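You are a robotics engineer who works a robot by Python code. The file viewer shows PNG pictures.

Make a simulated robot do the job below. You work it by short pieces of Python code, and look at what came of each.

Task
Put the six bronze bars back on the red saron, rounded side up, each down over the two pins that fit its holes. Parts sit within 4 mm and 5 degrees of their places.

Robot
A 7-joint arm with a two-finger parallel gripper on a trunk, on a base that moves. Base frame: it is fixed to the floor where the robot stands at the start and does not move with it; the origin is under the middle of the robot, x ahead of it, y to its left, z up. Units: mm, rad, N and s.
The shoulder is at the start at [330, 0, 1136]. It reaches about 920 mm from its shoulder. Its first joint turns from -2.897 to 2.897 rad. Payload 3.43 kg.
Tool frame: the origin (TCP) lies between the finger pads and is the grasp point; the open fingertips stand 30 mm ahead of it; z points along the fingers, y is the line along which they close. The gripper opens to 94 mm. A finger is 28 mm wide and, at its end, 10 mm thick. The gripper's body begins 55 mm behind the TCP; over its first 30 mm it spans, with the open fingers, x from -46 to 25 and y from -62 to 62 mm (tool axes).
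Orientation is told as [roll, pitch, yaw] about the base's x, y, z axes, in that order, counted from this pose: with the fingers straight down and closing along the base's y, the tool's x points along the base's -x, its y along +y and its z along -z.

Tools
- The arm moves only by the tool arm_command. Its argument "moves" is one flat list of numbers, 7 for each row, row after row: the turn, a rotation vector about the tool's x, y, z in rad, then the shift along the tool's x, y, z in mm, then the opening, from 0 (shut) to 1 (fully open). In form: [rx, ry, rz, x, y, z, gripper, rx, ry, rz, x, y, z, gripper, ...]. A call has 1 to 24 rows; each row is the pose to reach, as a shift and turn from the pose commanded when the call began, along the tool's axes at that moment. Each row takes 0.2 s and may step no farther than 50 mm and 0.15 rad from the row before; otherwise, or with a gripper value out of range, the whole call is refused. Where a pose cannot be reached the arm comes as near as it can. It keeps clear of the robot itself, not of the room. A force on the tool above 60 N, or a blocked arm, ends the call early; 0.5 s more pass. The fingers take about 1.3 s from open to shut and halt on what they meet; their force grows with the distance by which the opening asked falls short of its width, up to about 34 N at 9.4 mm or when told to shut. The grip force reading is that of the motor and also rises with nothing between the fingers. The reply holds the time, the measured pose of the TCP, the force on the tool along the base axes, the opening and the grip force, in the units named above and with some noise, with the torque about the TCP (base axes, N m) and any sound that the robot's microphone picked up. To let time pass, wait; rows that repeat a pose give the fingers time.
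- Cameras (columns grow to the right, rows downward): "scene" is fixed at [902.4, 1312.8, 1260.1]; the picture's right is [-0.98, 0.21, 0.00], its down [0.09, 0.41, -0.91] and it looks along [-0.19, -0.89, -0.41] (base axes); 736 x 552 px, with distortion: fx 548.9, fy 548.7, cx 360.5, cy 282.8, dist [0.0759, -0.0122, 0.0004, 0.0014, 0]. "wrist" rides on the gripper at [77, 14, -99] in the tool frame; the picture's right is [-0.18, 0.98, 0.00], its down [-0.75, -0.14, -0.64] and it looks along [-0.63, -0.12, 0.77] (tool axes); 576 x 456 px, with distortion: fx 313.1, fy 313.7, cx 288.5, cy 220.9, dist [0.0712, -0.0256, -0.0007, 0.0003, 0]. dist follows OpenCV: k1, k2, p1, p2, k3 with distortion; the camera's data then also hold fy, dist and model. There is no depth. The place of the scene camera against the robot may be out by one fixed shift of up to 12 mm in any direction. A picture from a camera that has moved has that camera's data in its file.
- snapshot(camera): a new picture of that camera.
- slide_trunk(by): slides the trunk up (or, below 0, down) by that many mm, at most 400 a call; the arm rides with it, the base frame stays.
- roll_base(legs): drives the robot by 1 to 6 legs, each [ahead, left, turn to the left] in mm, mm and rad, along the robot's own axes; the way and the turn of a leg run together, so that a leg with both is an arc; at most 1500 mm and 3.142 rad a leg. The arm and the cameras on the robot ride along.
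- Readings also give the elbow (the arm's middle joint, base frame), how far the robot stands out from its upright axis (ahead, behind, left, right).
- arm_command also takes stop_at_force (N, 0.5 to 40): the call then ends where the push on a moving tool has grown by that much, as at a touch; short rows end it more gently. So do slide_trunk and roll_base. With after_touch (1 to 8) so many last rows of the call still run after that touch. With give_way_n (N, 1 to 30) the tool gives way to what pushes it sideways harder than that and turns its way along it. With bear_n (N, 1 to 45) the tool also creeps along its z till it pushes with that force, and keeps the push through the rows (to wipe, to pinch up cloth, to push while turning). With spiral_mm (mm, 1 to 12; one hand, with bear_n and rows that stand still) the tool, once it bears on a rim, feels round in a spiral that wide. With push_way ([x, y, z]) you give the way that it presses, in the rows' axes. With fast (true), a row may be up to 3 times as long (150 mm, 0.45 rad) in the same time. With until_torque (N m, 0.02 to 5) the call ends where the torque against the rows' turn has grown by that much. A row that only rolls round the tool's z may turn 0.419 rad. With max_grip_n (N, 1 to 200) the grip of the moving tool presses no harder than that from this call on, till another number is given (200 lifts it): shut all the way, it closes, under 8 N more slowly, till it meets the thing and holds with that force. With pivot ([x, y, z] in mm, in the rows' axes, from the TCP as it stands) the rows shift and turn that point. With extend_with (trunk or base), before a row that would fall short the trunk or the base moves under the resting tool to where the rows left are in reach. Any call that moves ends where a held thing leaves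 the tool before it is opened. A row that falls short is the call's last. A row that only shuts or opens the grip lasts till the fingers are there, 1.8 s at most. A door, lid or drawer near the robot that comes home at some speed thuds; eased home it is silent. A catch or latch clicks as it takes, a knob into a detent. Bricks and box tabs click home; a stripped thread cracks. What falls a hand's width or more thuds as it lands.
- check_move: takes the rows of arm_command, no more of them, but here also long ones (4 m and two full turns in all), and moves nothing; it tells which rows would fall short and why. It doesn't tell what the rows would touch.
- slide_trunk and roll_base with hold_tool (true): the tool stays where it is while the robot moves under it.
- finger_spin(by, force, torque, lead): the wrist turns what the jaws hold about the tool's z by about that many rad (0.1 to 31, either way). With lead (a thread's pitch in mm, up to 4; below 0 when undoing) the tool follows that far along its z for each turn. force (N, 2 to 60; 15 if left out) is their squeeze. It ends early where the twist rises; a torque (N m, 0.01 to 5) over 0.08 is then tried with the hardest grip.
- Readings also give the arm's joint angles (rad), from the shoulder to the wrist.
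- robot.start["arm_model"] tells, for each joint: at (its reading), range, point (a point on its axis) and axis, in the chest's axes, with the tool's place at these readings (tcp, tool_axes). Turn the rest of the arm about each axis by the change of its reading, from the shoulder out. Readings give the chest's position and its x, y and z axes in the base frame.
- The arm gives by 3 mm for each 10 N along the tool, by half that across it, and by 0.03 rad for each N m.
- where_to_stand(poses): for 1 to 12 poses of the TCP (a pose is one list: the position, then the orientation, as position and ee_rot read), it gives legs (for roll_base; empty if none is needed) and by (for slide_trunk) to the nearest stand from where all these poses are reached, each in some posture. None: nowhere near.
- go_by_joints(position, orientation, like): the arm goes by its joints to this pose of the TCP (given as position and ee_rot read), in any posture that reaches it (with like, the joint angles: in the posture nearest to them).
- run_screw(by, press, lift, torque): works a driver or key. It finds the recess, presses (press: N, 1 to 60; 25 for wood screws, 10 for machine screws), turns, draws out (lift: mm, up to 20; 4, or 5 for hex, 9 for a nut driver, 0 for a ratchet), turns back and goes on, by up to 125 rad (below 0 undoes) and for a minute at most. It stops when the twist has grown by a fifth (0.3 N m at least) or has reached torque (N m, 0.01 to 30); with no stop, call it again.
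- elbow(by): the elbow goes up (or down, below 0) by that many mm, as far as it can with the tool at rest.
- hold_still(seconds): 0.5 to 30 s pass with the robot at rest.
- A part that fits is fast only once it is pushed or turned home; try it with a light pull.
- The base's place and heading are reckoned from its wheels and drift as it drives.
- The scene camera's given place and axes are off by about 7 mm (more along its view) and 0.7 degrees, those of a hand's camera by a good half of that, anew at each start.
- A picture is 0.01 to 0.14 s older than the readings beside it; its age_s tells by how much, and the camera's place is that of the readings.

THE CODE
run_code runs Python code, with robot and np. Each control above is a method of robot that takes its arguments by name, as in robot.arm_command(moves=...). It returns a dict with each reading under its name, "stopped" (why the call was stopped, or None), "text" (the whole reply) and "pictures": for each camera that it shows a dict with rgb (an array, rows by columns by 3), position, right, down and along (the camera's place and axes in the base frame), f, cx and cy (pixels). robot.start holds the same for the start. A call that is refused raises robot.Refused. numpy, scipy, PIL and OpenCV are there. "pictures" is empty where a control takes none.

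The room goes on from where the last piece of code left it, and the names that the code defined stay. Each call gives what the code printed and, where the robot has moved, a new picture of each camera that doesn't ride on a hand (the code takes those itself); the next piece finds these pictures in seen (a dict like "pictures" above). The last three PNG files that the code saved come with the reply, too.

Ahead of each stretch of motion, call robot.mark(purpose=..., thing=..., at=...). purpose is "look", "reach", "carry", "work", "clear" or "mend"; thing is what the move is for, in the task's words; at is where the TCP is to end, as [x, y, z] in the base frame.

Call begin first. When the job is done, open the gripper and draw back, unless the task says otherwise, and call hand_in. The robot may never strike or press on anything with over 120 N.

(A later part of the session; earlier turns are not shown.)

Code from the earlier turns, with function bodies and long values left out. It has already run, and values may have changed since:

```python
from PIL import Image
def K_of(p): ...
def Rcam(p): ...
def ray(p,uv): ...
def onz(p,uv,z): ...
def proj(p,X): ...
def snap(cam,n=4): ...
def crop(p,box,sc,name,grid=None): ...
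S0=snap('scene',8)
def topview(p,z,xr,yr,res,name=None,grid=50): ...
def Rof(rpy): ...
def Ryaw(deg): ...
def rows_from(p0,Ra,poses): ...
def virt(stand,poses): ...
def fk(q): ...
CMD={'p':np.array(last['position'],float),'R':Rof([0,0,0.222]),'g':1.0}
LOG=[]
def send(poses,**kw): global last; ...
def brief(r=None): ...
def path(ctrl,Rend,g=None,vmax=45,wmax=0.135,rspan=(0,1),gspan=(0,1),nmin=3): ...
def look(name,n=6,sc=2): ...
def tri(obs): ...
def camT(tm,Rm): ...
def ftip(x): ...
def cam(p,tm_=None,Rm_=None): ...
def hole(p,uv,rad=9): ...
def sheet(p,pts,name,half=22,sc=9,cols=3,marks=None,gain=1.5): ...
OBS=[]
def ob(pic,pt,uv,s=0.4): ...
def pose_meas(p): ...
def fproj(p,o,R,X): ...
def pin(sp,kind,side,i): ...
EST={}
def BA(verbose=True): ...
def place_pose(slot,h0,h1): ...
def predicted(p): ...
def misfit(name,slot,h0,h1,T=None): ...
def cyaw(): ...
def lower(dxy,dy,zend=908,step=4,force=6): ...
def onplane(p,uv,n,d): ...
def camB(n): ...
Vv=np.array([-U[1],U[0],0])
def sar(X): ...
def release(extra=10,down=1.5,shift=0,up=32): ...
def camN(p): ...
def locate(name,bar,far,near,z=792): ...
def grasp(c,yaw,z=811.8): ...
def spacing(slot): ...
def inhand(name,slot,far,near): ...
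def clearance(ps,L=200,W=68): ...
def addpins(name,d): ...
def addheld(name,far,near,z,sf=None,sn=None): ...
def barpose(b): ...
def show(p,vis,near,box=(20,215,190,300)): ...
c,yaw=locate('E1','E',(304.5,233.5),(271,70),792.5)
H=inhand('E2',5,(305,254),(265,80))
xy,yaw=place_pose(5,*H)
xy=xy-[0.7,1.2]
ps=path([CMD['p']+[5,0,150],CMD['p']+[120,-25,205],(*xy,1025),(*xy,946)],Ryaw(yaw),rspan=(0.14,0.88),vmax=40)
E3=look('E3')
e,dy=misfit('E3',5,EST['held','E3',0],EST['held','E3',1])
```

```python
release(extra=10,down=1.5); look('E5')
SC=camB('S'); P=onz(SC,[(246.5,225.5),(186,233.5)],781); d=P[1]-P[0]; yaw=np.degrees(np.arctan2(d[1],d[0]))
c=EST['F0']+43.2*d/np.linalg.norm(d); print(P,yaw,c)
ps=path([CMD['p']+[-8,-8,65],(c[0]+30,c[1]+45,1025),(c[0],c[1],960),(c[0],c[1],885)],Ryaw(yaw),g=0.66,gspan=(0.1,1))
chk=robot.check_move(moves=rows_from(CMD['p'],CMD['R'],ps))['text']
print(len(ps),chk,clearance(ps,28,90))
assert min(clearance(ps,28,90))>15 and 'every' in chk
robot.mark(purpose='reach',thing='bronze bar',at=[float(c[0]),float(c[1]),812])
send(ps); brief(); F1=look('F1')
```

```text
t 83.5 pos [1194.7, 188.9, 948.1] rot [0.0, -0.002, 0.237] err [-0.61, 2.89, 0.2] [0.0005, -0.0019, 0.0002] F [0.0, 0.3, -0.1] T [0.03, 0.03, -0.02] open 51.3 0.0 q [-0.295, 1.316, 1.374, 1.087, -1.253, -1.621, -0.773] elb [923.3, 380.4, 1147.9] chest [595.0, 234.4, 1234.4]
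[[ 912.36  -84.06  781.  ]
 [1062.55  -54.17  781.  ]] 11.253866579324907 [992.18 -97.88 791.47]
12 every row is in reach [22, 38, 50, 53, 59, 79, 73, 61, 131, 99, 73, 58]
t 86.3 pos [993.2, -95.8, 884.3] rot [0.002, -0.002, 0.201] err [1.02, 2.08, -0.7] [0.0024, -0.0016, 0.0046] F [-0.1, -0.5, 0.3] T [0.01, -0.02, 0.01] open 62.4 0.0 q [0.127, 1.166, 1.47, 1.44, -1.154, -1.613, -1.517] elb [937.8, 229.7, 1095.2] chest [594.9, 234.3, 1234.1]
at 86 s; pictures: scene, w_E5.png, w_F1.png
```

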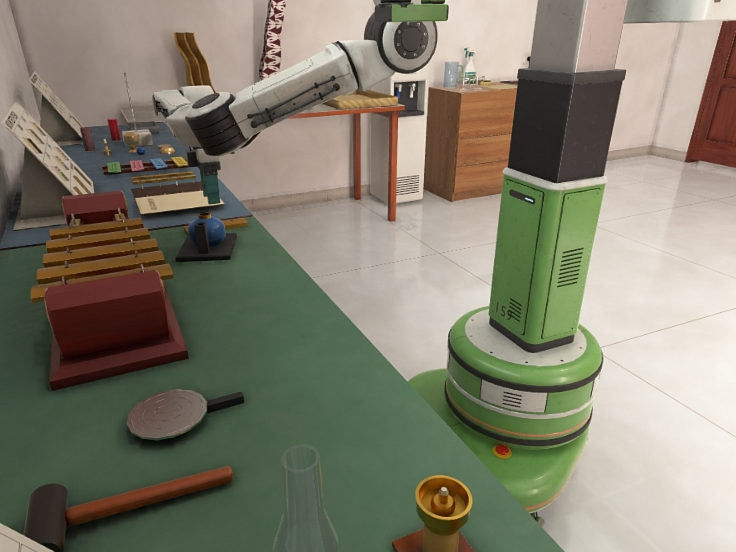

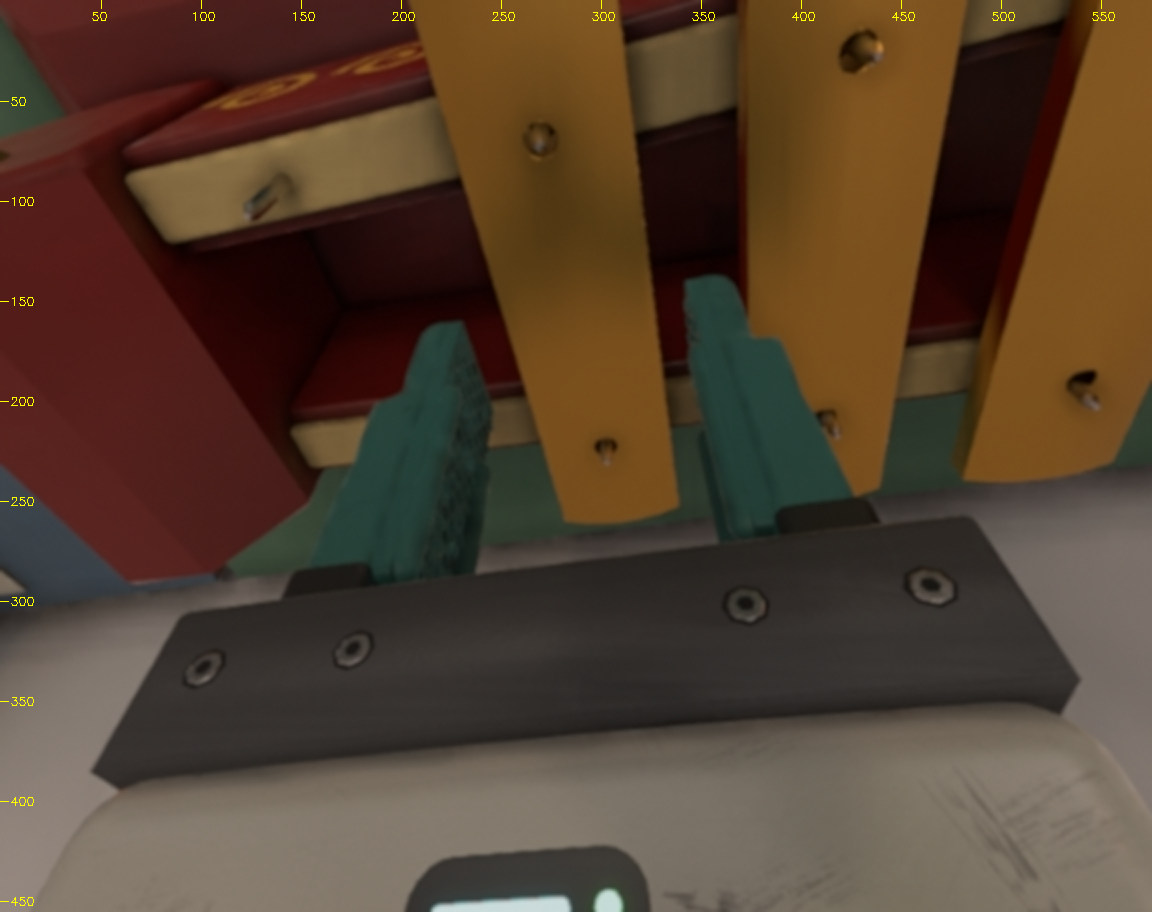

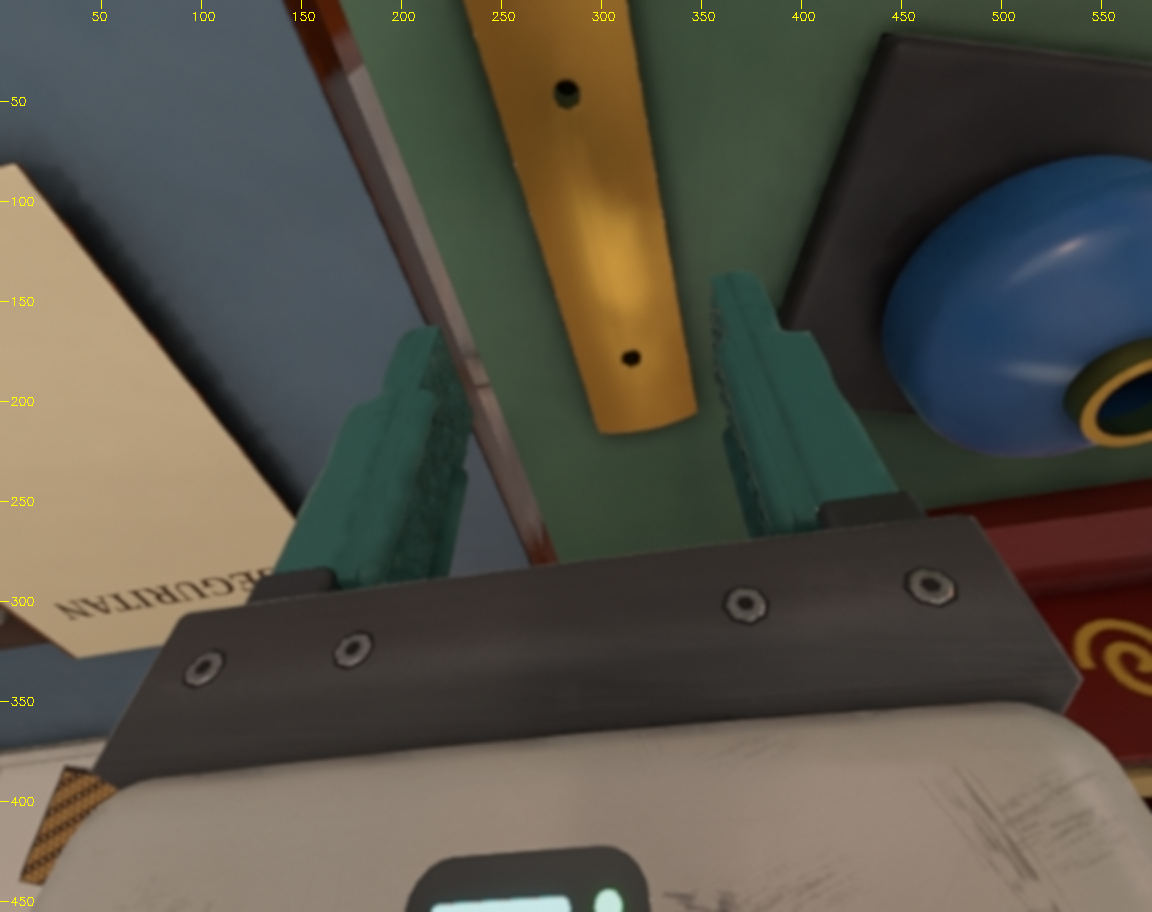

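```python
OBS[:]=[(a_,'F1',u_,s_) if (a_,b_)==('S','F0') else (a_,b_,u_,s_) for a_,b_,u_,s_ in OBS]; EST['F1']=EST.pop('F0')
c,yaw=locate('F1','F',(315,178.5),(283,46.5),793)
Ry=Ryaw(yaw)
for nm,uv,z in [('pot side',(441,160),822),('pot neck',(533,200),862),('plate',(391,160),790),('plate',(442,17),790),('table end',(215,110),781)]:
    print(nm,(onz(camN(F1),[uv],z)[0]-np.r_[c[:2],812])@Ry)
```

```text
(array([315.26, 178.68]), array([7.4, 9.2])) (array([282.96,  46.68]), array([12.8, 14.4])) [991.25 -88.58 793.  ] spacing 86.7 yaw 15.4
pot side [-31.78  75.13 -10.  ]
pot neck [-38.84 102.51 -50.  ]
plate [-44.26  54.04  22.  ]
plate [33.4  83.14 22.  ]
table end [ 17.56 -53.8   31.  ]
at 86 s; pictures: none, as the robot has not moved
```

```python
c2=c[:2]-[0.3,1.0]
robot.mark(purpose='reach',thing='bronze bar',at=[float(c2[0]),float(c2[1]),812])
ps=path([(*c2,850),(*c2,814)],Ryaw(yaw),vmax=25,rspan=(0,0.7))
ps+=[((*c2,812.0),Ryaw(yaw),CMD['g']),((*c2,812.0),Ryaw(yaw),0.0)]
send(ps); brief(); F2=look('F2')
H=inhand('F2',6,(305,253),(268,92))
xy,yaw=place_pose(6,*H); xy=xy-[0.0,1.2]; print(xy,yaw)
ps=path([CMD['p']+[0,0,160],CMD['p']+[15,10,220],(*(xy+Vv[:2]*4),1045),(*xy,946)],Ryaw(yaw),rspan=(0.2,0.9),vmax=40)
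print(len(ps),robot.check_move(moves=rows_from(CMD['p'],CMD['R'],ps))['text'],clearance(ps,165,62),clearance(ps,200,90))
```

```text
t 88.9 pos [991.7, -86.5, 813.0] rot [0.003, 0.001, 0.268] err [0.75, 3.08, 1.0] [0.0026, 0.0018, -0.0007] F [-0.5, 0.3, 0.0] T [0.1, -0.06, 0.02] open 39.8 34.0 q [0.112, 1.07, 1.534, 1.368, -1.072, -1.508, -1.532] elb [926.9, 233.3, 1059.6] chest [595.1, 234.8, 1235.2]
in hand (array([305.2 , 252.49]), array([ 7.8, 12.3])) (array([268.55,  92.47]), array([18.6, 19.9])) [-42.78   0.02  18.91  43.7   -0.    18.91]
[1211.86  120.73] 13.384480922911745
14 every row is in reach [-1, 25, 63, 101, 134, 159, 84, 52, 54, 51, 50, 42, 20, 8] [-1, 25, 63, 101, 134, 69, 43, 52, 54, 51, 42, 34, 20, 8]
at 89 s; pictures: scene, w_F2.png
```

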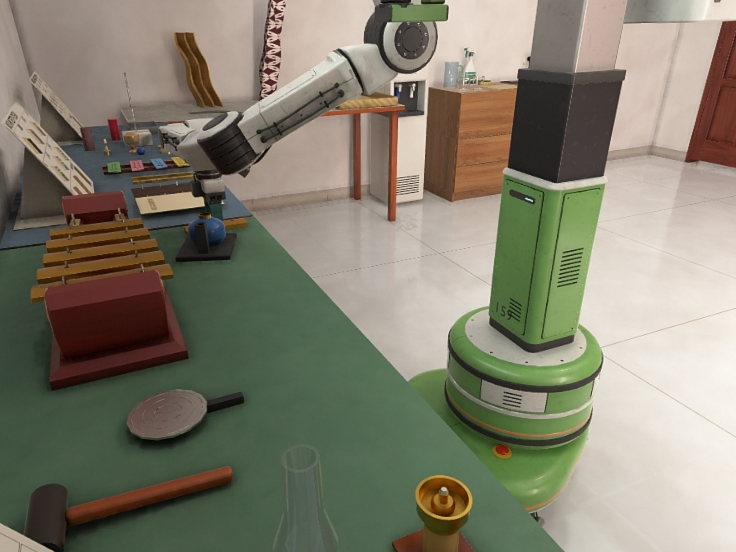

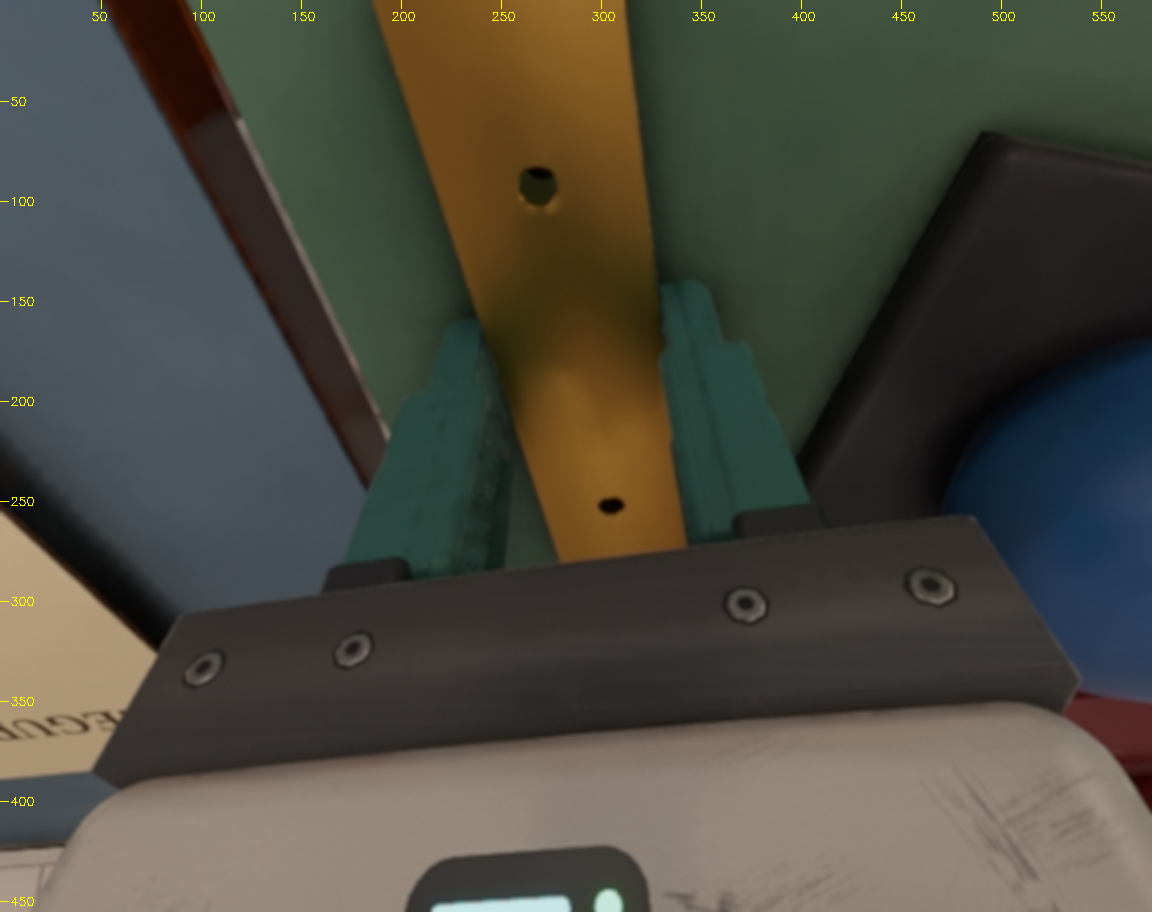

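```python
robot.mark(purpose='carry',thing='bronze bar',at=[float(xy[0]),float(xy[1]),916])
send(ps); brief(); F3=look('F3')
show(F3,[('n',5),('f',5),('f',4)],(268,92),(20,180,190,265))
print(hole(F3,(305,252),8),hole(F3,(268,92),16))
```

```text
t 92.1 pos [1212.1, 121.1, 945.0] rot [-0.002, 0.005, 0.238] err [0.24, 0.37, -1.0] [-0.0031, 0.0044, 0.0044] F [-0.5, -0.8, -7.3] T [0.02, 0.02, 0.01] open 39.8 34.3 q [-0.117, 1.333, 1.36, 0.927, -1.26, -1.595, -0.798] elb [947.3, 318.9, 1156.8] chest [594.0, 235.5, 1234.3]
{('foot', 'n', 5): [425.0, 24.4], ('foot', 'f', 4): [531.7, 180.2], ('foot', 'f', 5): [411.1, 194.9], ('tip', 'n', 5): [441.4, 33.0], ('tip', 'f', 4): [553.5, 199.8], ('tip', 'f', 5): [421.4, 214.6]}
(array([305.16, 252.5 ]), array([ 8.1, 12.4])) (array([268.52,  92.33]), array([18.9, 20. ]))
at 92 s; pictures: scene, w_F3.png, c2.png, c1.png
```

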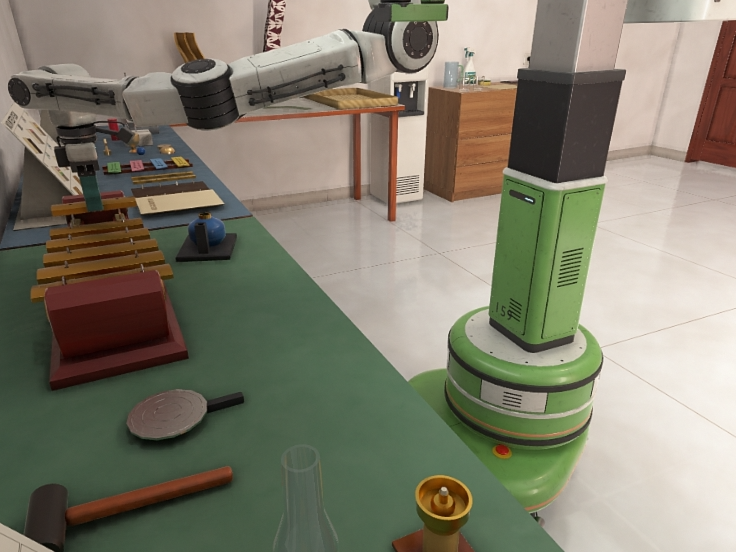

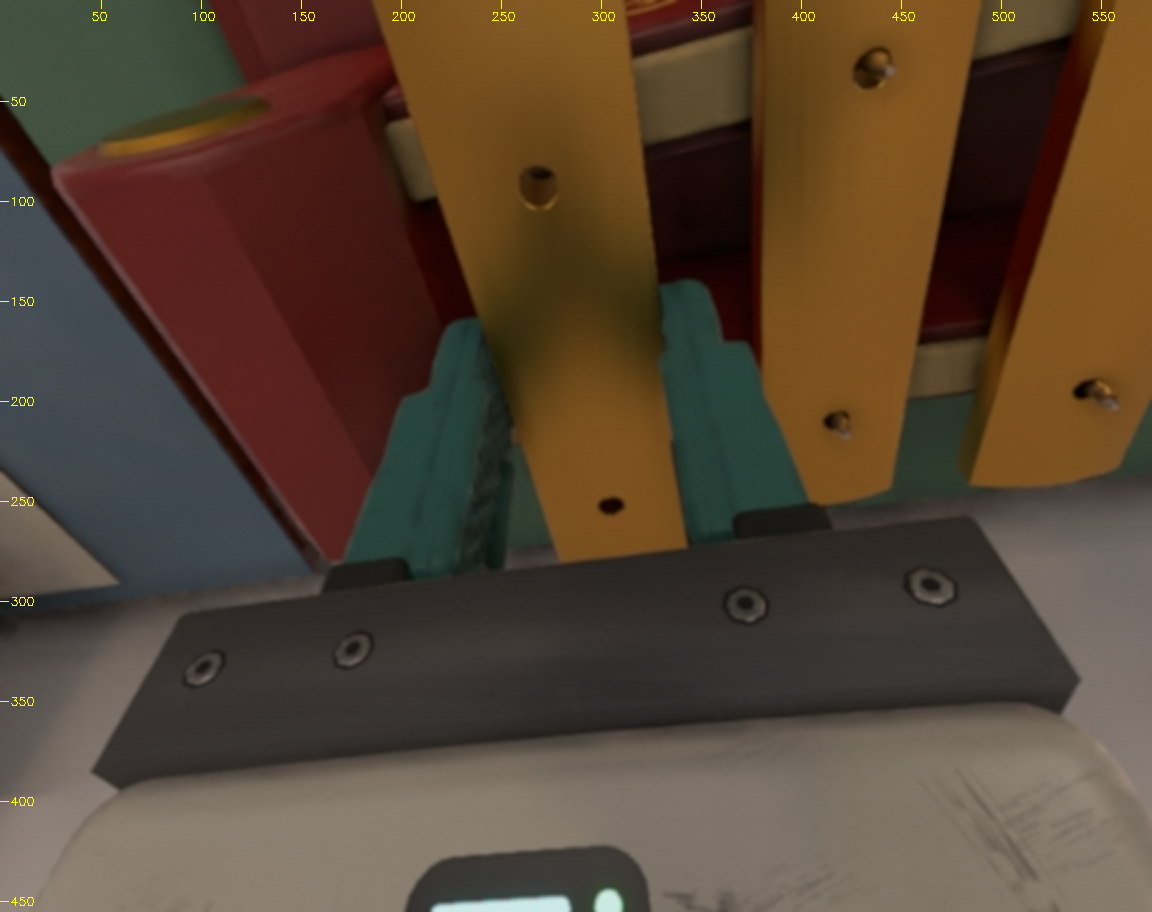

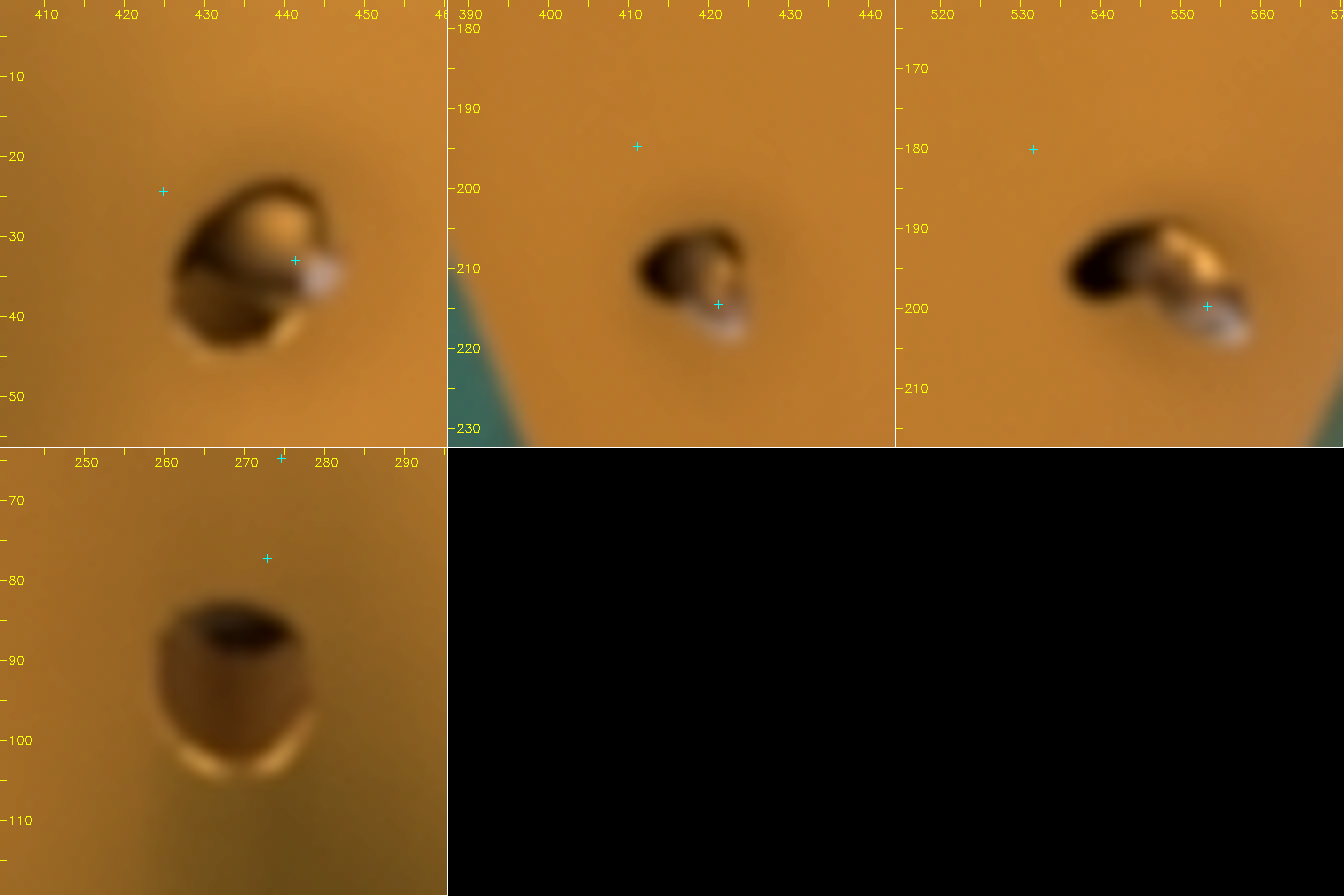

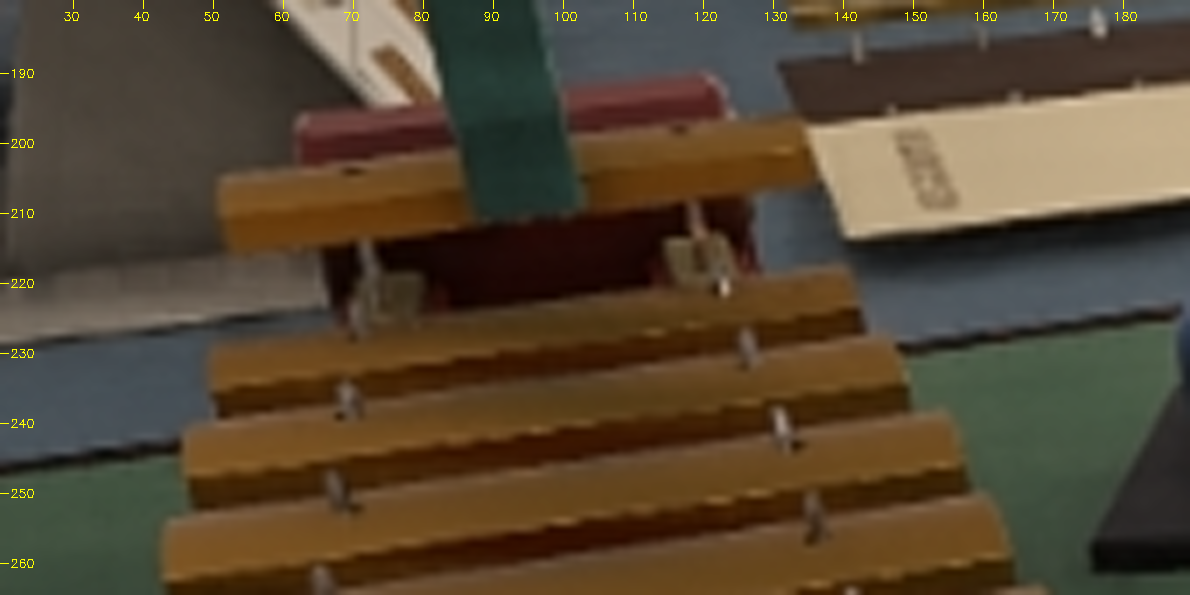

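```python
addpins('F3',{('n',5):(None,(441.0,32.2)),('f',5):(None,(421.4,214.8)),('f',4):(None,(553.6,200.0))})
addheld('F3',(305.2,252.5),(268.5,92.4),18.8,(70,203.9),(116.8,198.1))
BA(False); print(EST['held','F3',0],EST['held','F3',1],EST['pic','F3']); e,dy=misfit('F3',6,EST['held','F3',0],EST['held','F3',1])
assert np.linalg.norm(e[:2])<3
r=lower(e[:2]*0.85-Vv[:2]*0.2,dy*0.9); F4=look('F4')
```

```text
[-42.76   0.02  18.91] [43.91  0.06 18.34] [ 0.14  0.13 -0.2  -0.19  0.16 -0.15]
pin-hole far [ 0.93  0.26 -9.3 ] near [  1.     0.51 -10.41] dyaw -0.15 tcp [1211.15  121.56  945.21]
STOPPED stopped in row 10: the force on the tool changed by as much as was asked; the commanded pose now lies on the row's line, as far along as the tool got
t 94.5 pos [1212.3, 123.9, 918.7] rot [-0.002, 0.004, 0.238] err [-0.43, 3.04, 0.0] [-0.0029, 0.0034, 0.0067] F [0.5, -0.5, -6.3] T [0.04, -0.08, -0.06] open 39.8 33.8 q [-0.112, 1.293, 1.361, 0.901, -1.229, -1.559, -0.778] elb [946.7, 319.1, 1142.8] chest [594.0, 235.5, 1234.2]
at 95 s; pictures: scene, w_F4.png
```

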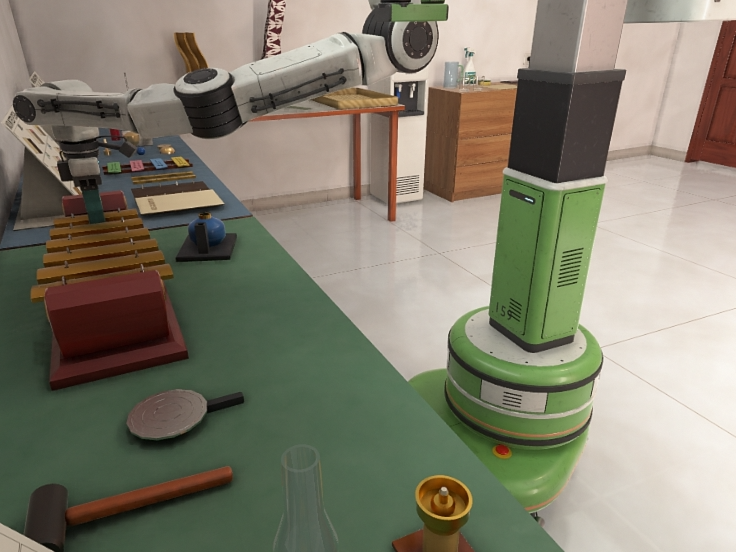

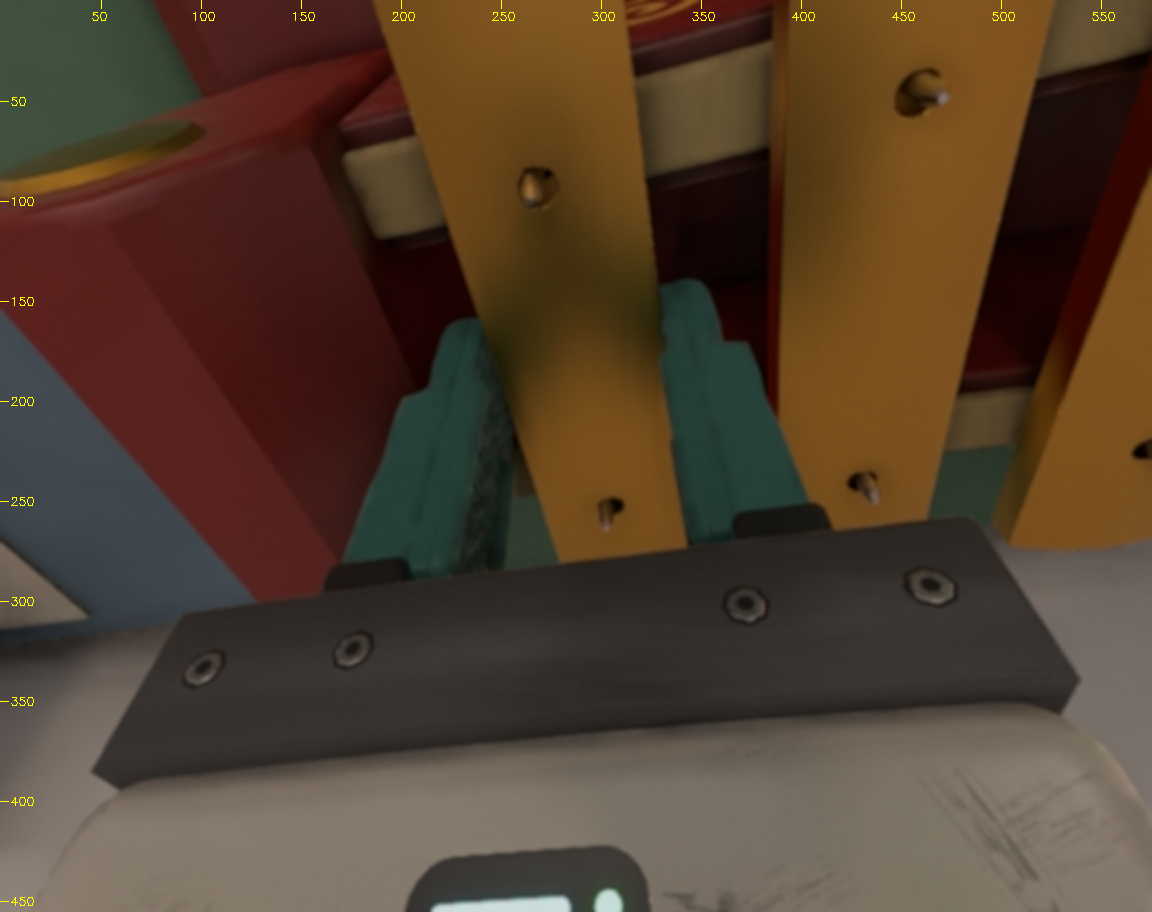

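```python
CMD['p']=CMD['p']-Vv*0.5
release(extra=9,down=1.5); look('F5')
ps=path([CMD['p']+[-5,5,70],(1085,262,1060)],Ryaw(13.5),g=1.0,gspan=(0.2,1))
chk=robot.check_move(moves=rows_from(CMD['p'],CMD['R'],ps))['text']; assert 'every' in chk
robot.mark(purpose='clear',thing='saron',at=[1085,262,1060])
send(ps); brief(); Z=look('Z')
S=snap('scene',8); crop(S,(15,180,205,330),6,'c1.png',10)
```

```text
t 96.3 pos [1212.4, 122.1, 948.0] rot [-0.002, 0.001, 0.234] err [-0.45, 1.72, -1.2] [-0.0022, 0.0005, 0.0027] F [0.2, 0.0, 0.1] T [0.01, 0.0, -0.02] open 48.7 0.0 q [-0.115, 1.326, 1.335, 0.923, -1.237, -1.607, -0.785] elb [948.0, 319.3, 1153.4] chest [593.7, 235.5, 1234.3]
t 98.3 pos [1085.2, 263.3, 1059.0] rot [0.0, -0.002, 0.232] err [0.2, 1.3, -1.0] [0.0005, -0.0019, -0.0036] F [0.7, -0.7, 0.2] T [0.0, 0.03, 0.01] open 94.0 0.0 q [-0.661, 1.482, 1.396, 1.614, -1.489, -1.747, -0.949] elb [857.4, 499.3, 1215.5] chest [595.5, 235.3, 1236.7]
at 98 s; pictures: scene, w_F5.png, w_Z.png, c1.png
```

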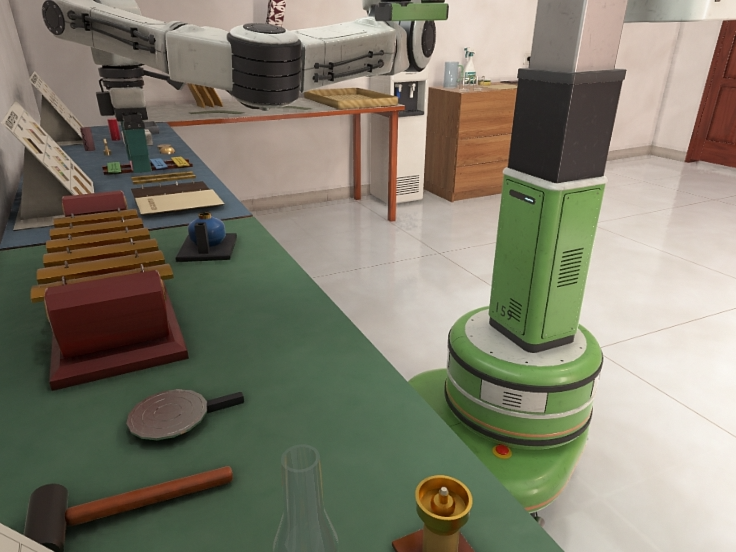

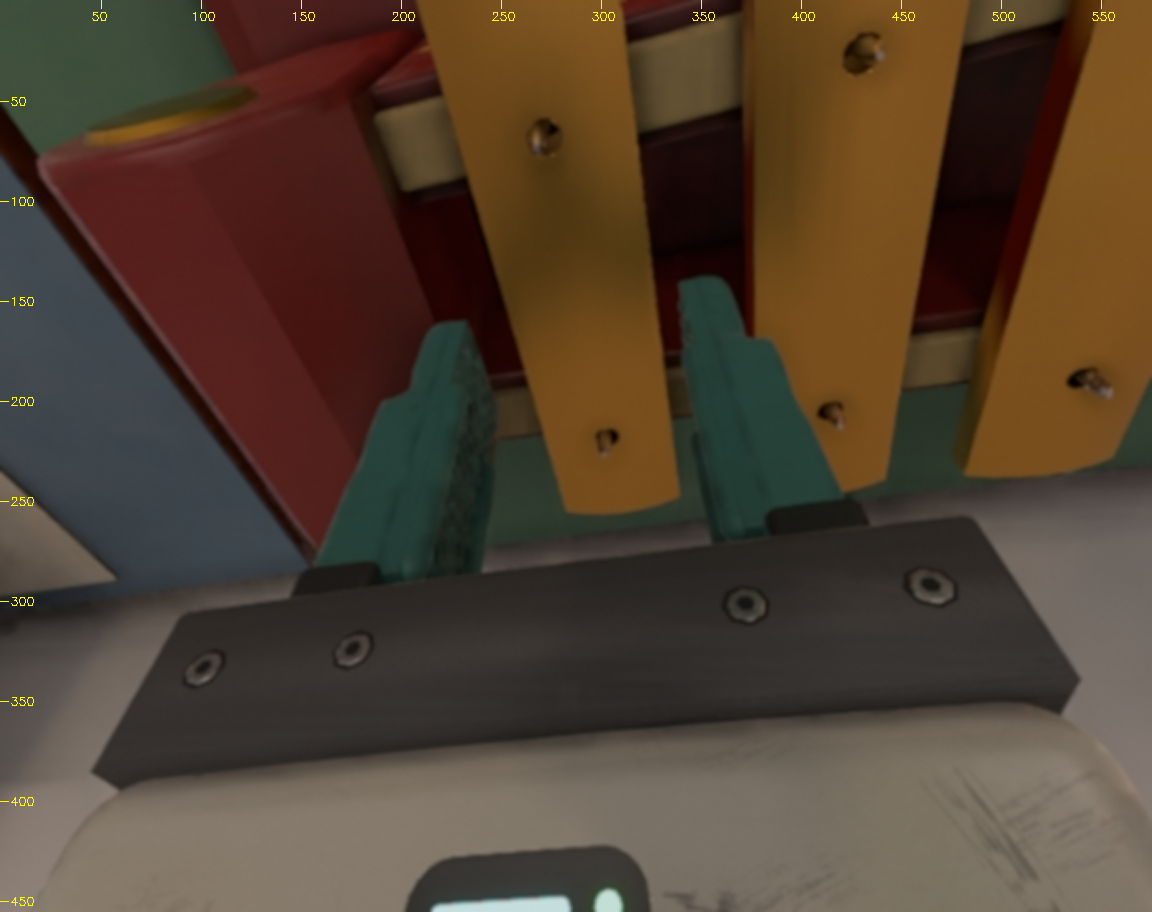

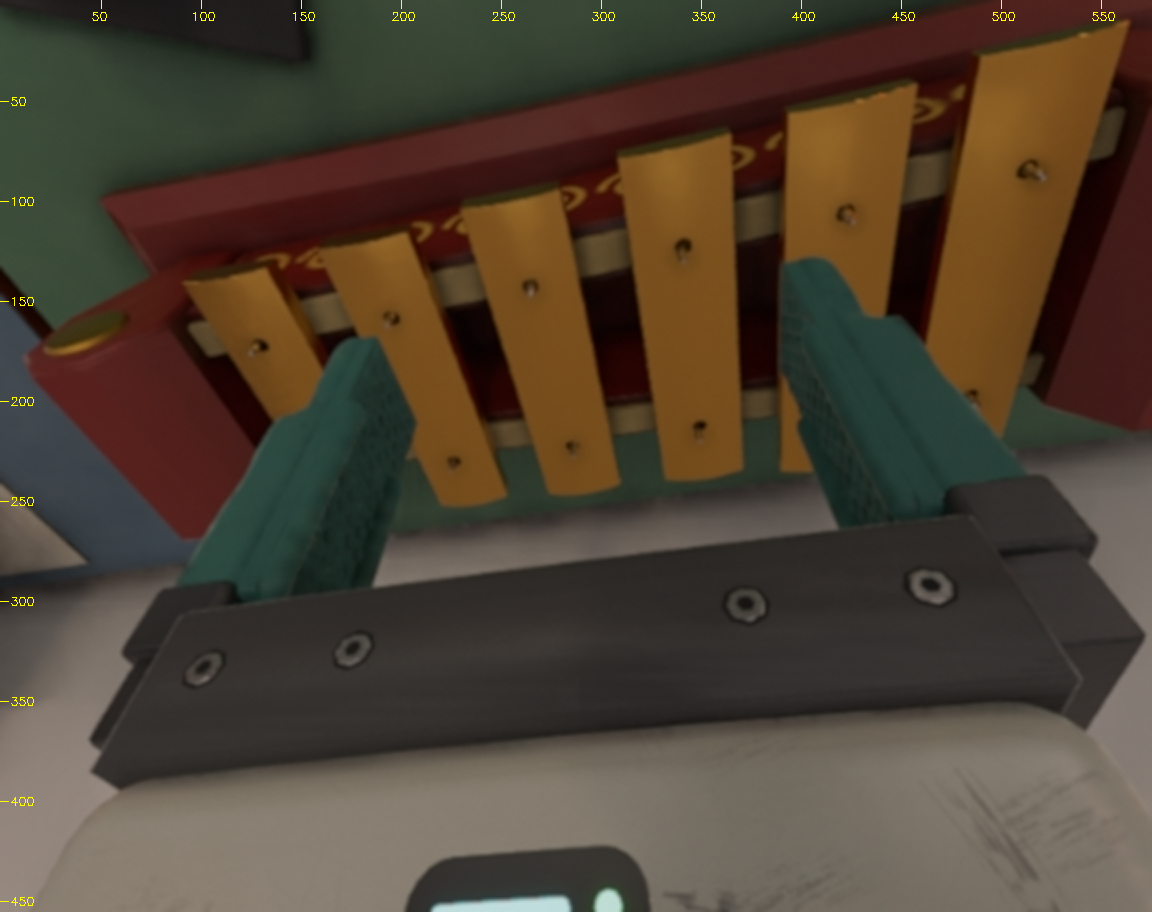

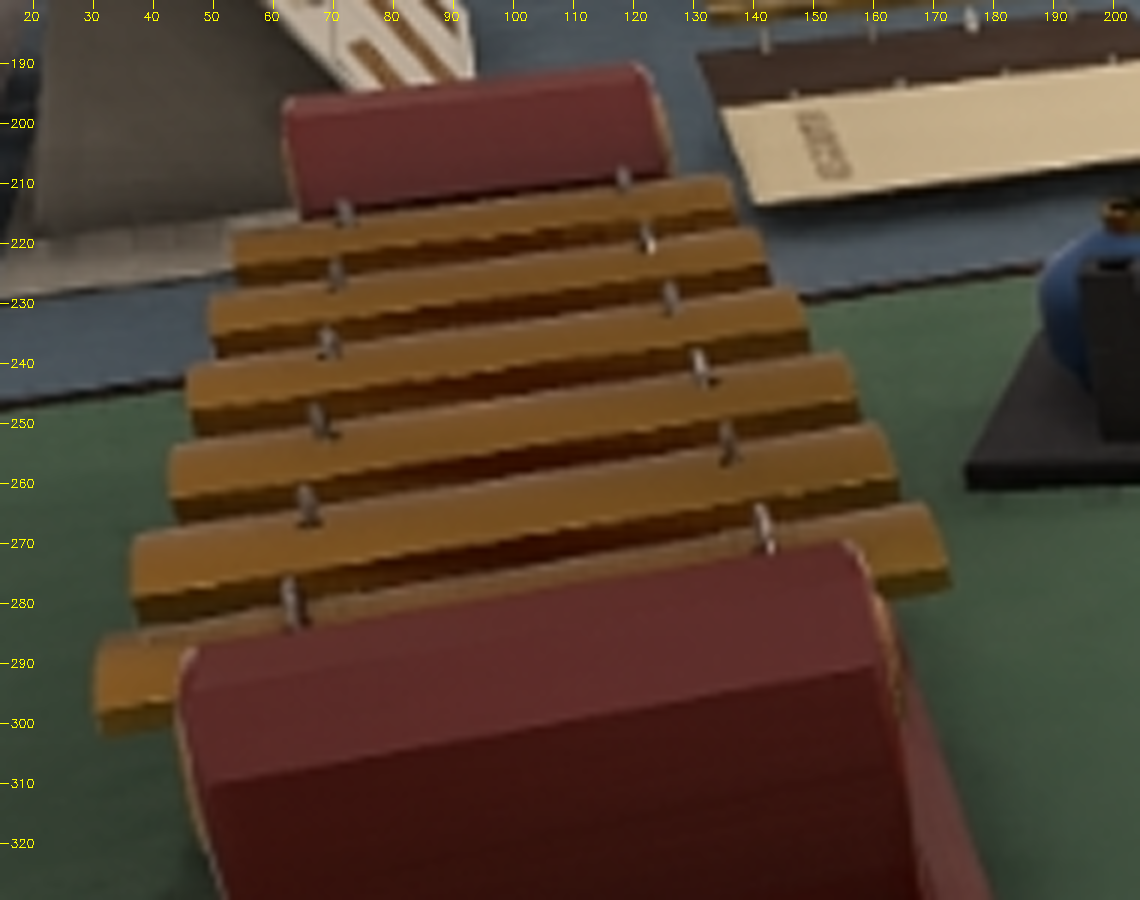

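```python
cz=camN(Z); sp=EST['saron']
ends={1:[(488,28),(564,11)],2:[(394,57),(458,42)],3:[(309,79),(364,67)],4:[(231,105),(279,95)],5:[(158,125),(204,118)],6:[(92,142),(133,135)]}
for i,uv in ends.items():
    s=sar(onz(cz,uv,890.5+0.7*(i-1))); print(i,'side offset',round(s[:,1].mean()-(3.5-i)*sp[3],1),'end offset',round(s[:,0].mean()+spacing(i)/0.552/2,1))
d=np.abs(S['rgb'].astype(float)/S['rgb'][300:,:450].mean()-S0['rgb']/S0['rgb'][300:,:450].mean()).max(2)
Image.fromarray(np.clip(d*250,0,255).astype(np.uint8)).save('c1.png')
print([r['text'] for c,r in LOG if 'sound' in r['text'] or 'thud' in r['text']])
```

```text
1 side offset 0.4 end offset 3.3
2 side offset 1.0 end offset 2.9
3 side offset 1.5 end offset 0.2
4 side offset 0.4 end offset 2.6
5 side offset 0.2 end offset 3.3
6 side offset 2.0 end offset 2.0
[]
at 98 s; pictures: c1.png
```

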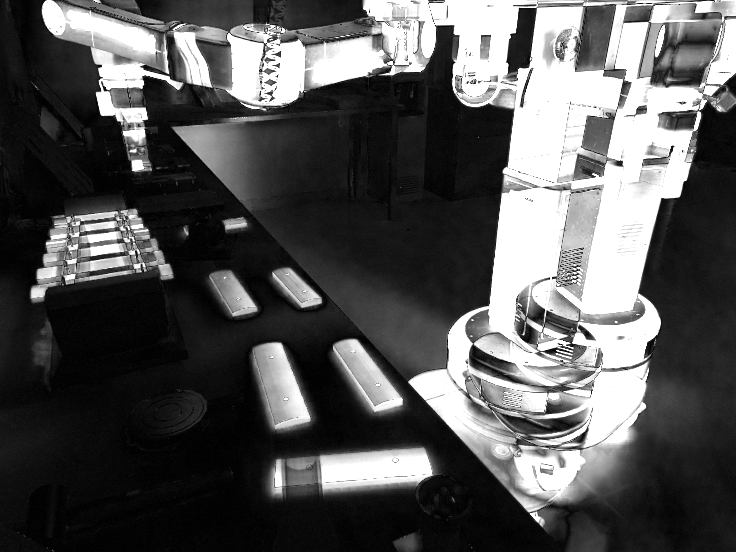

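Request:
hand_in()

```text
Handed in.
```

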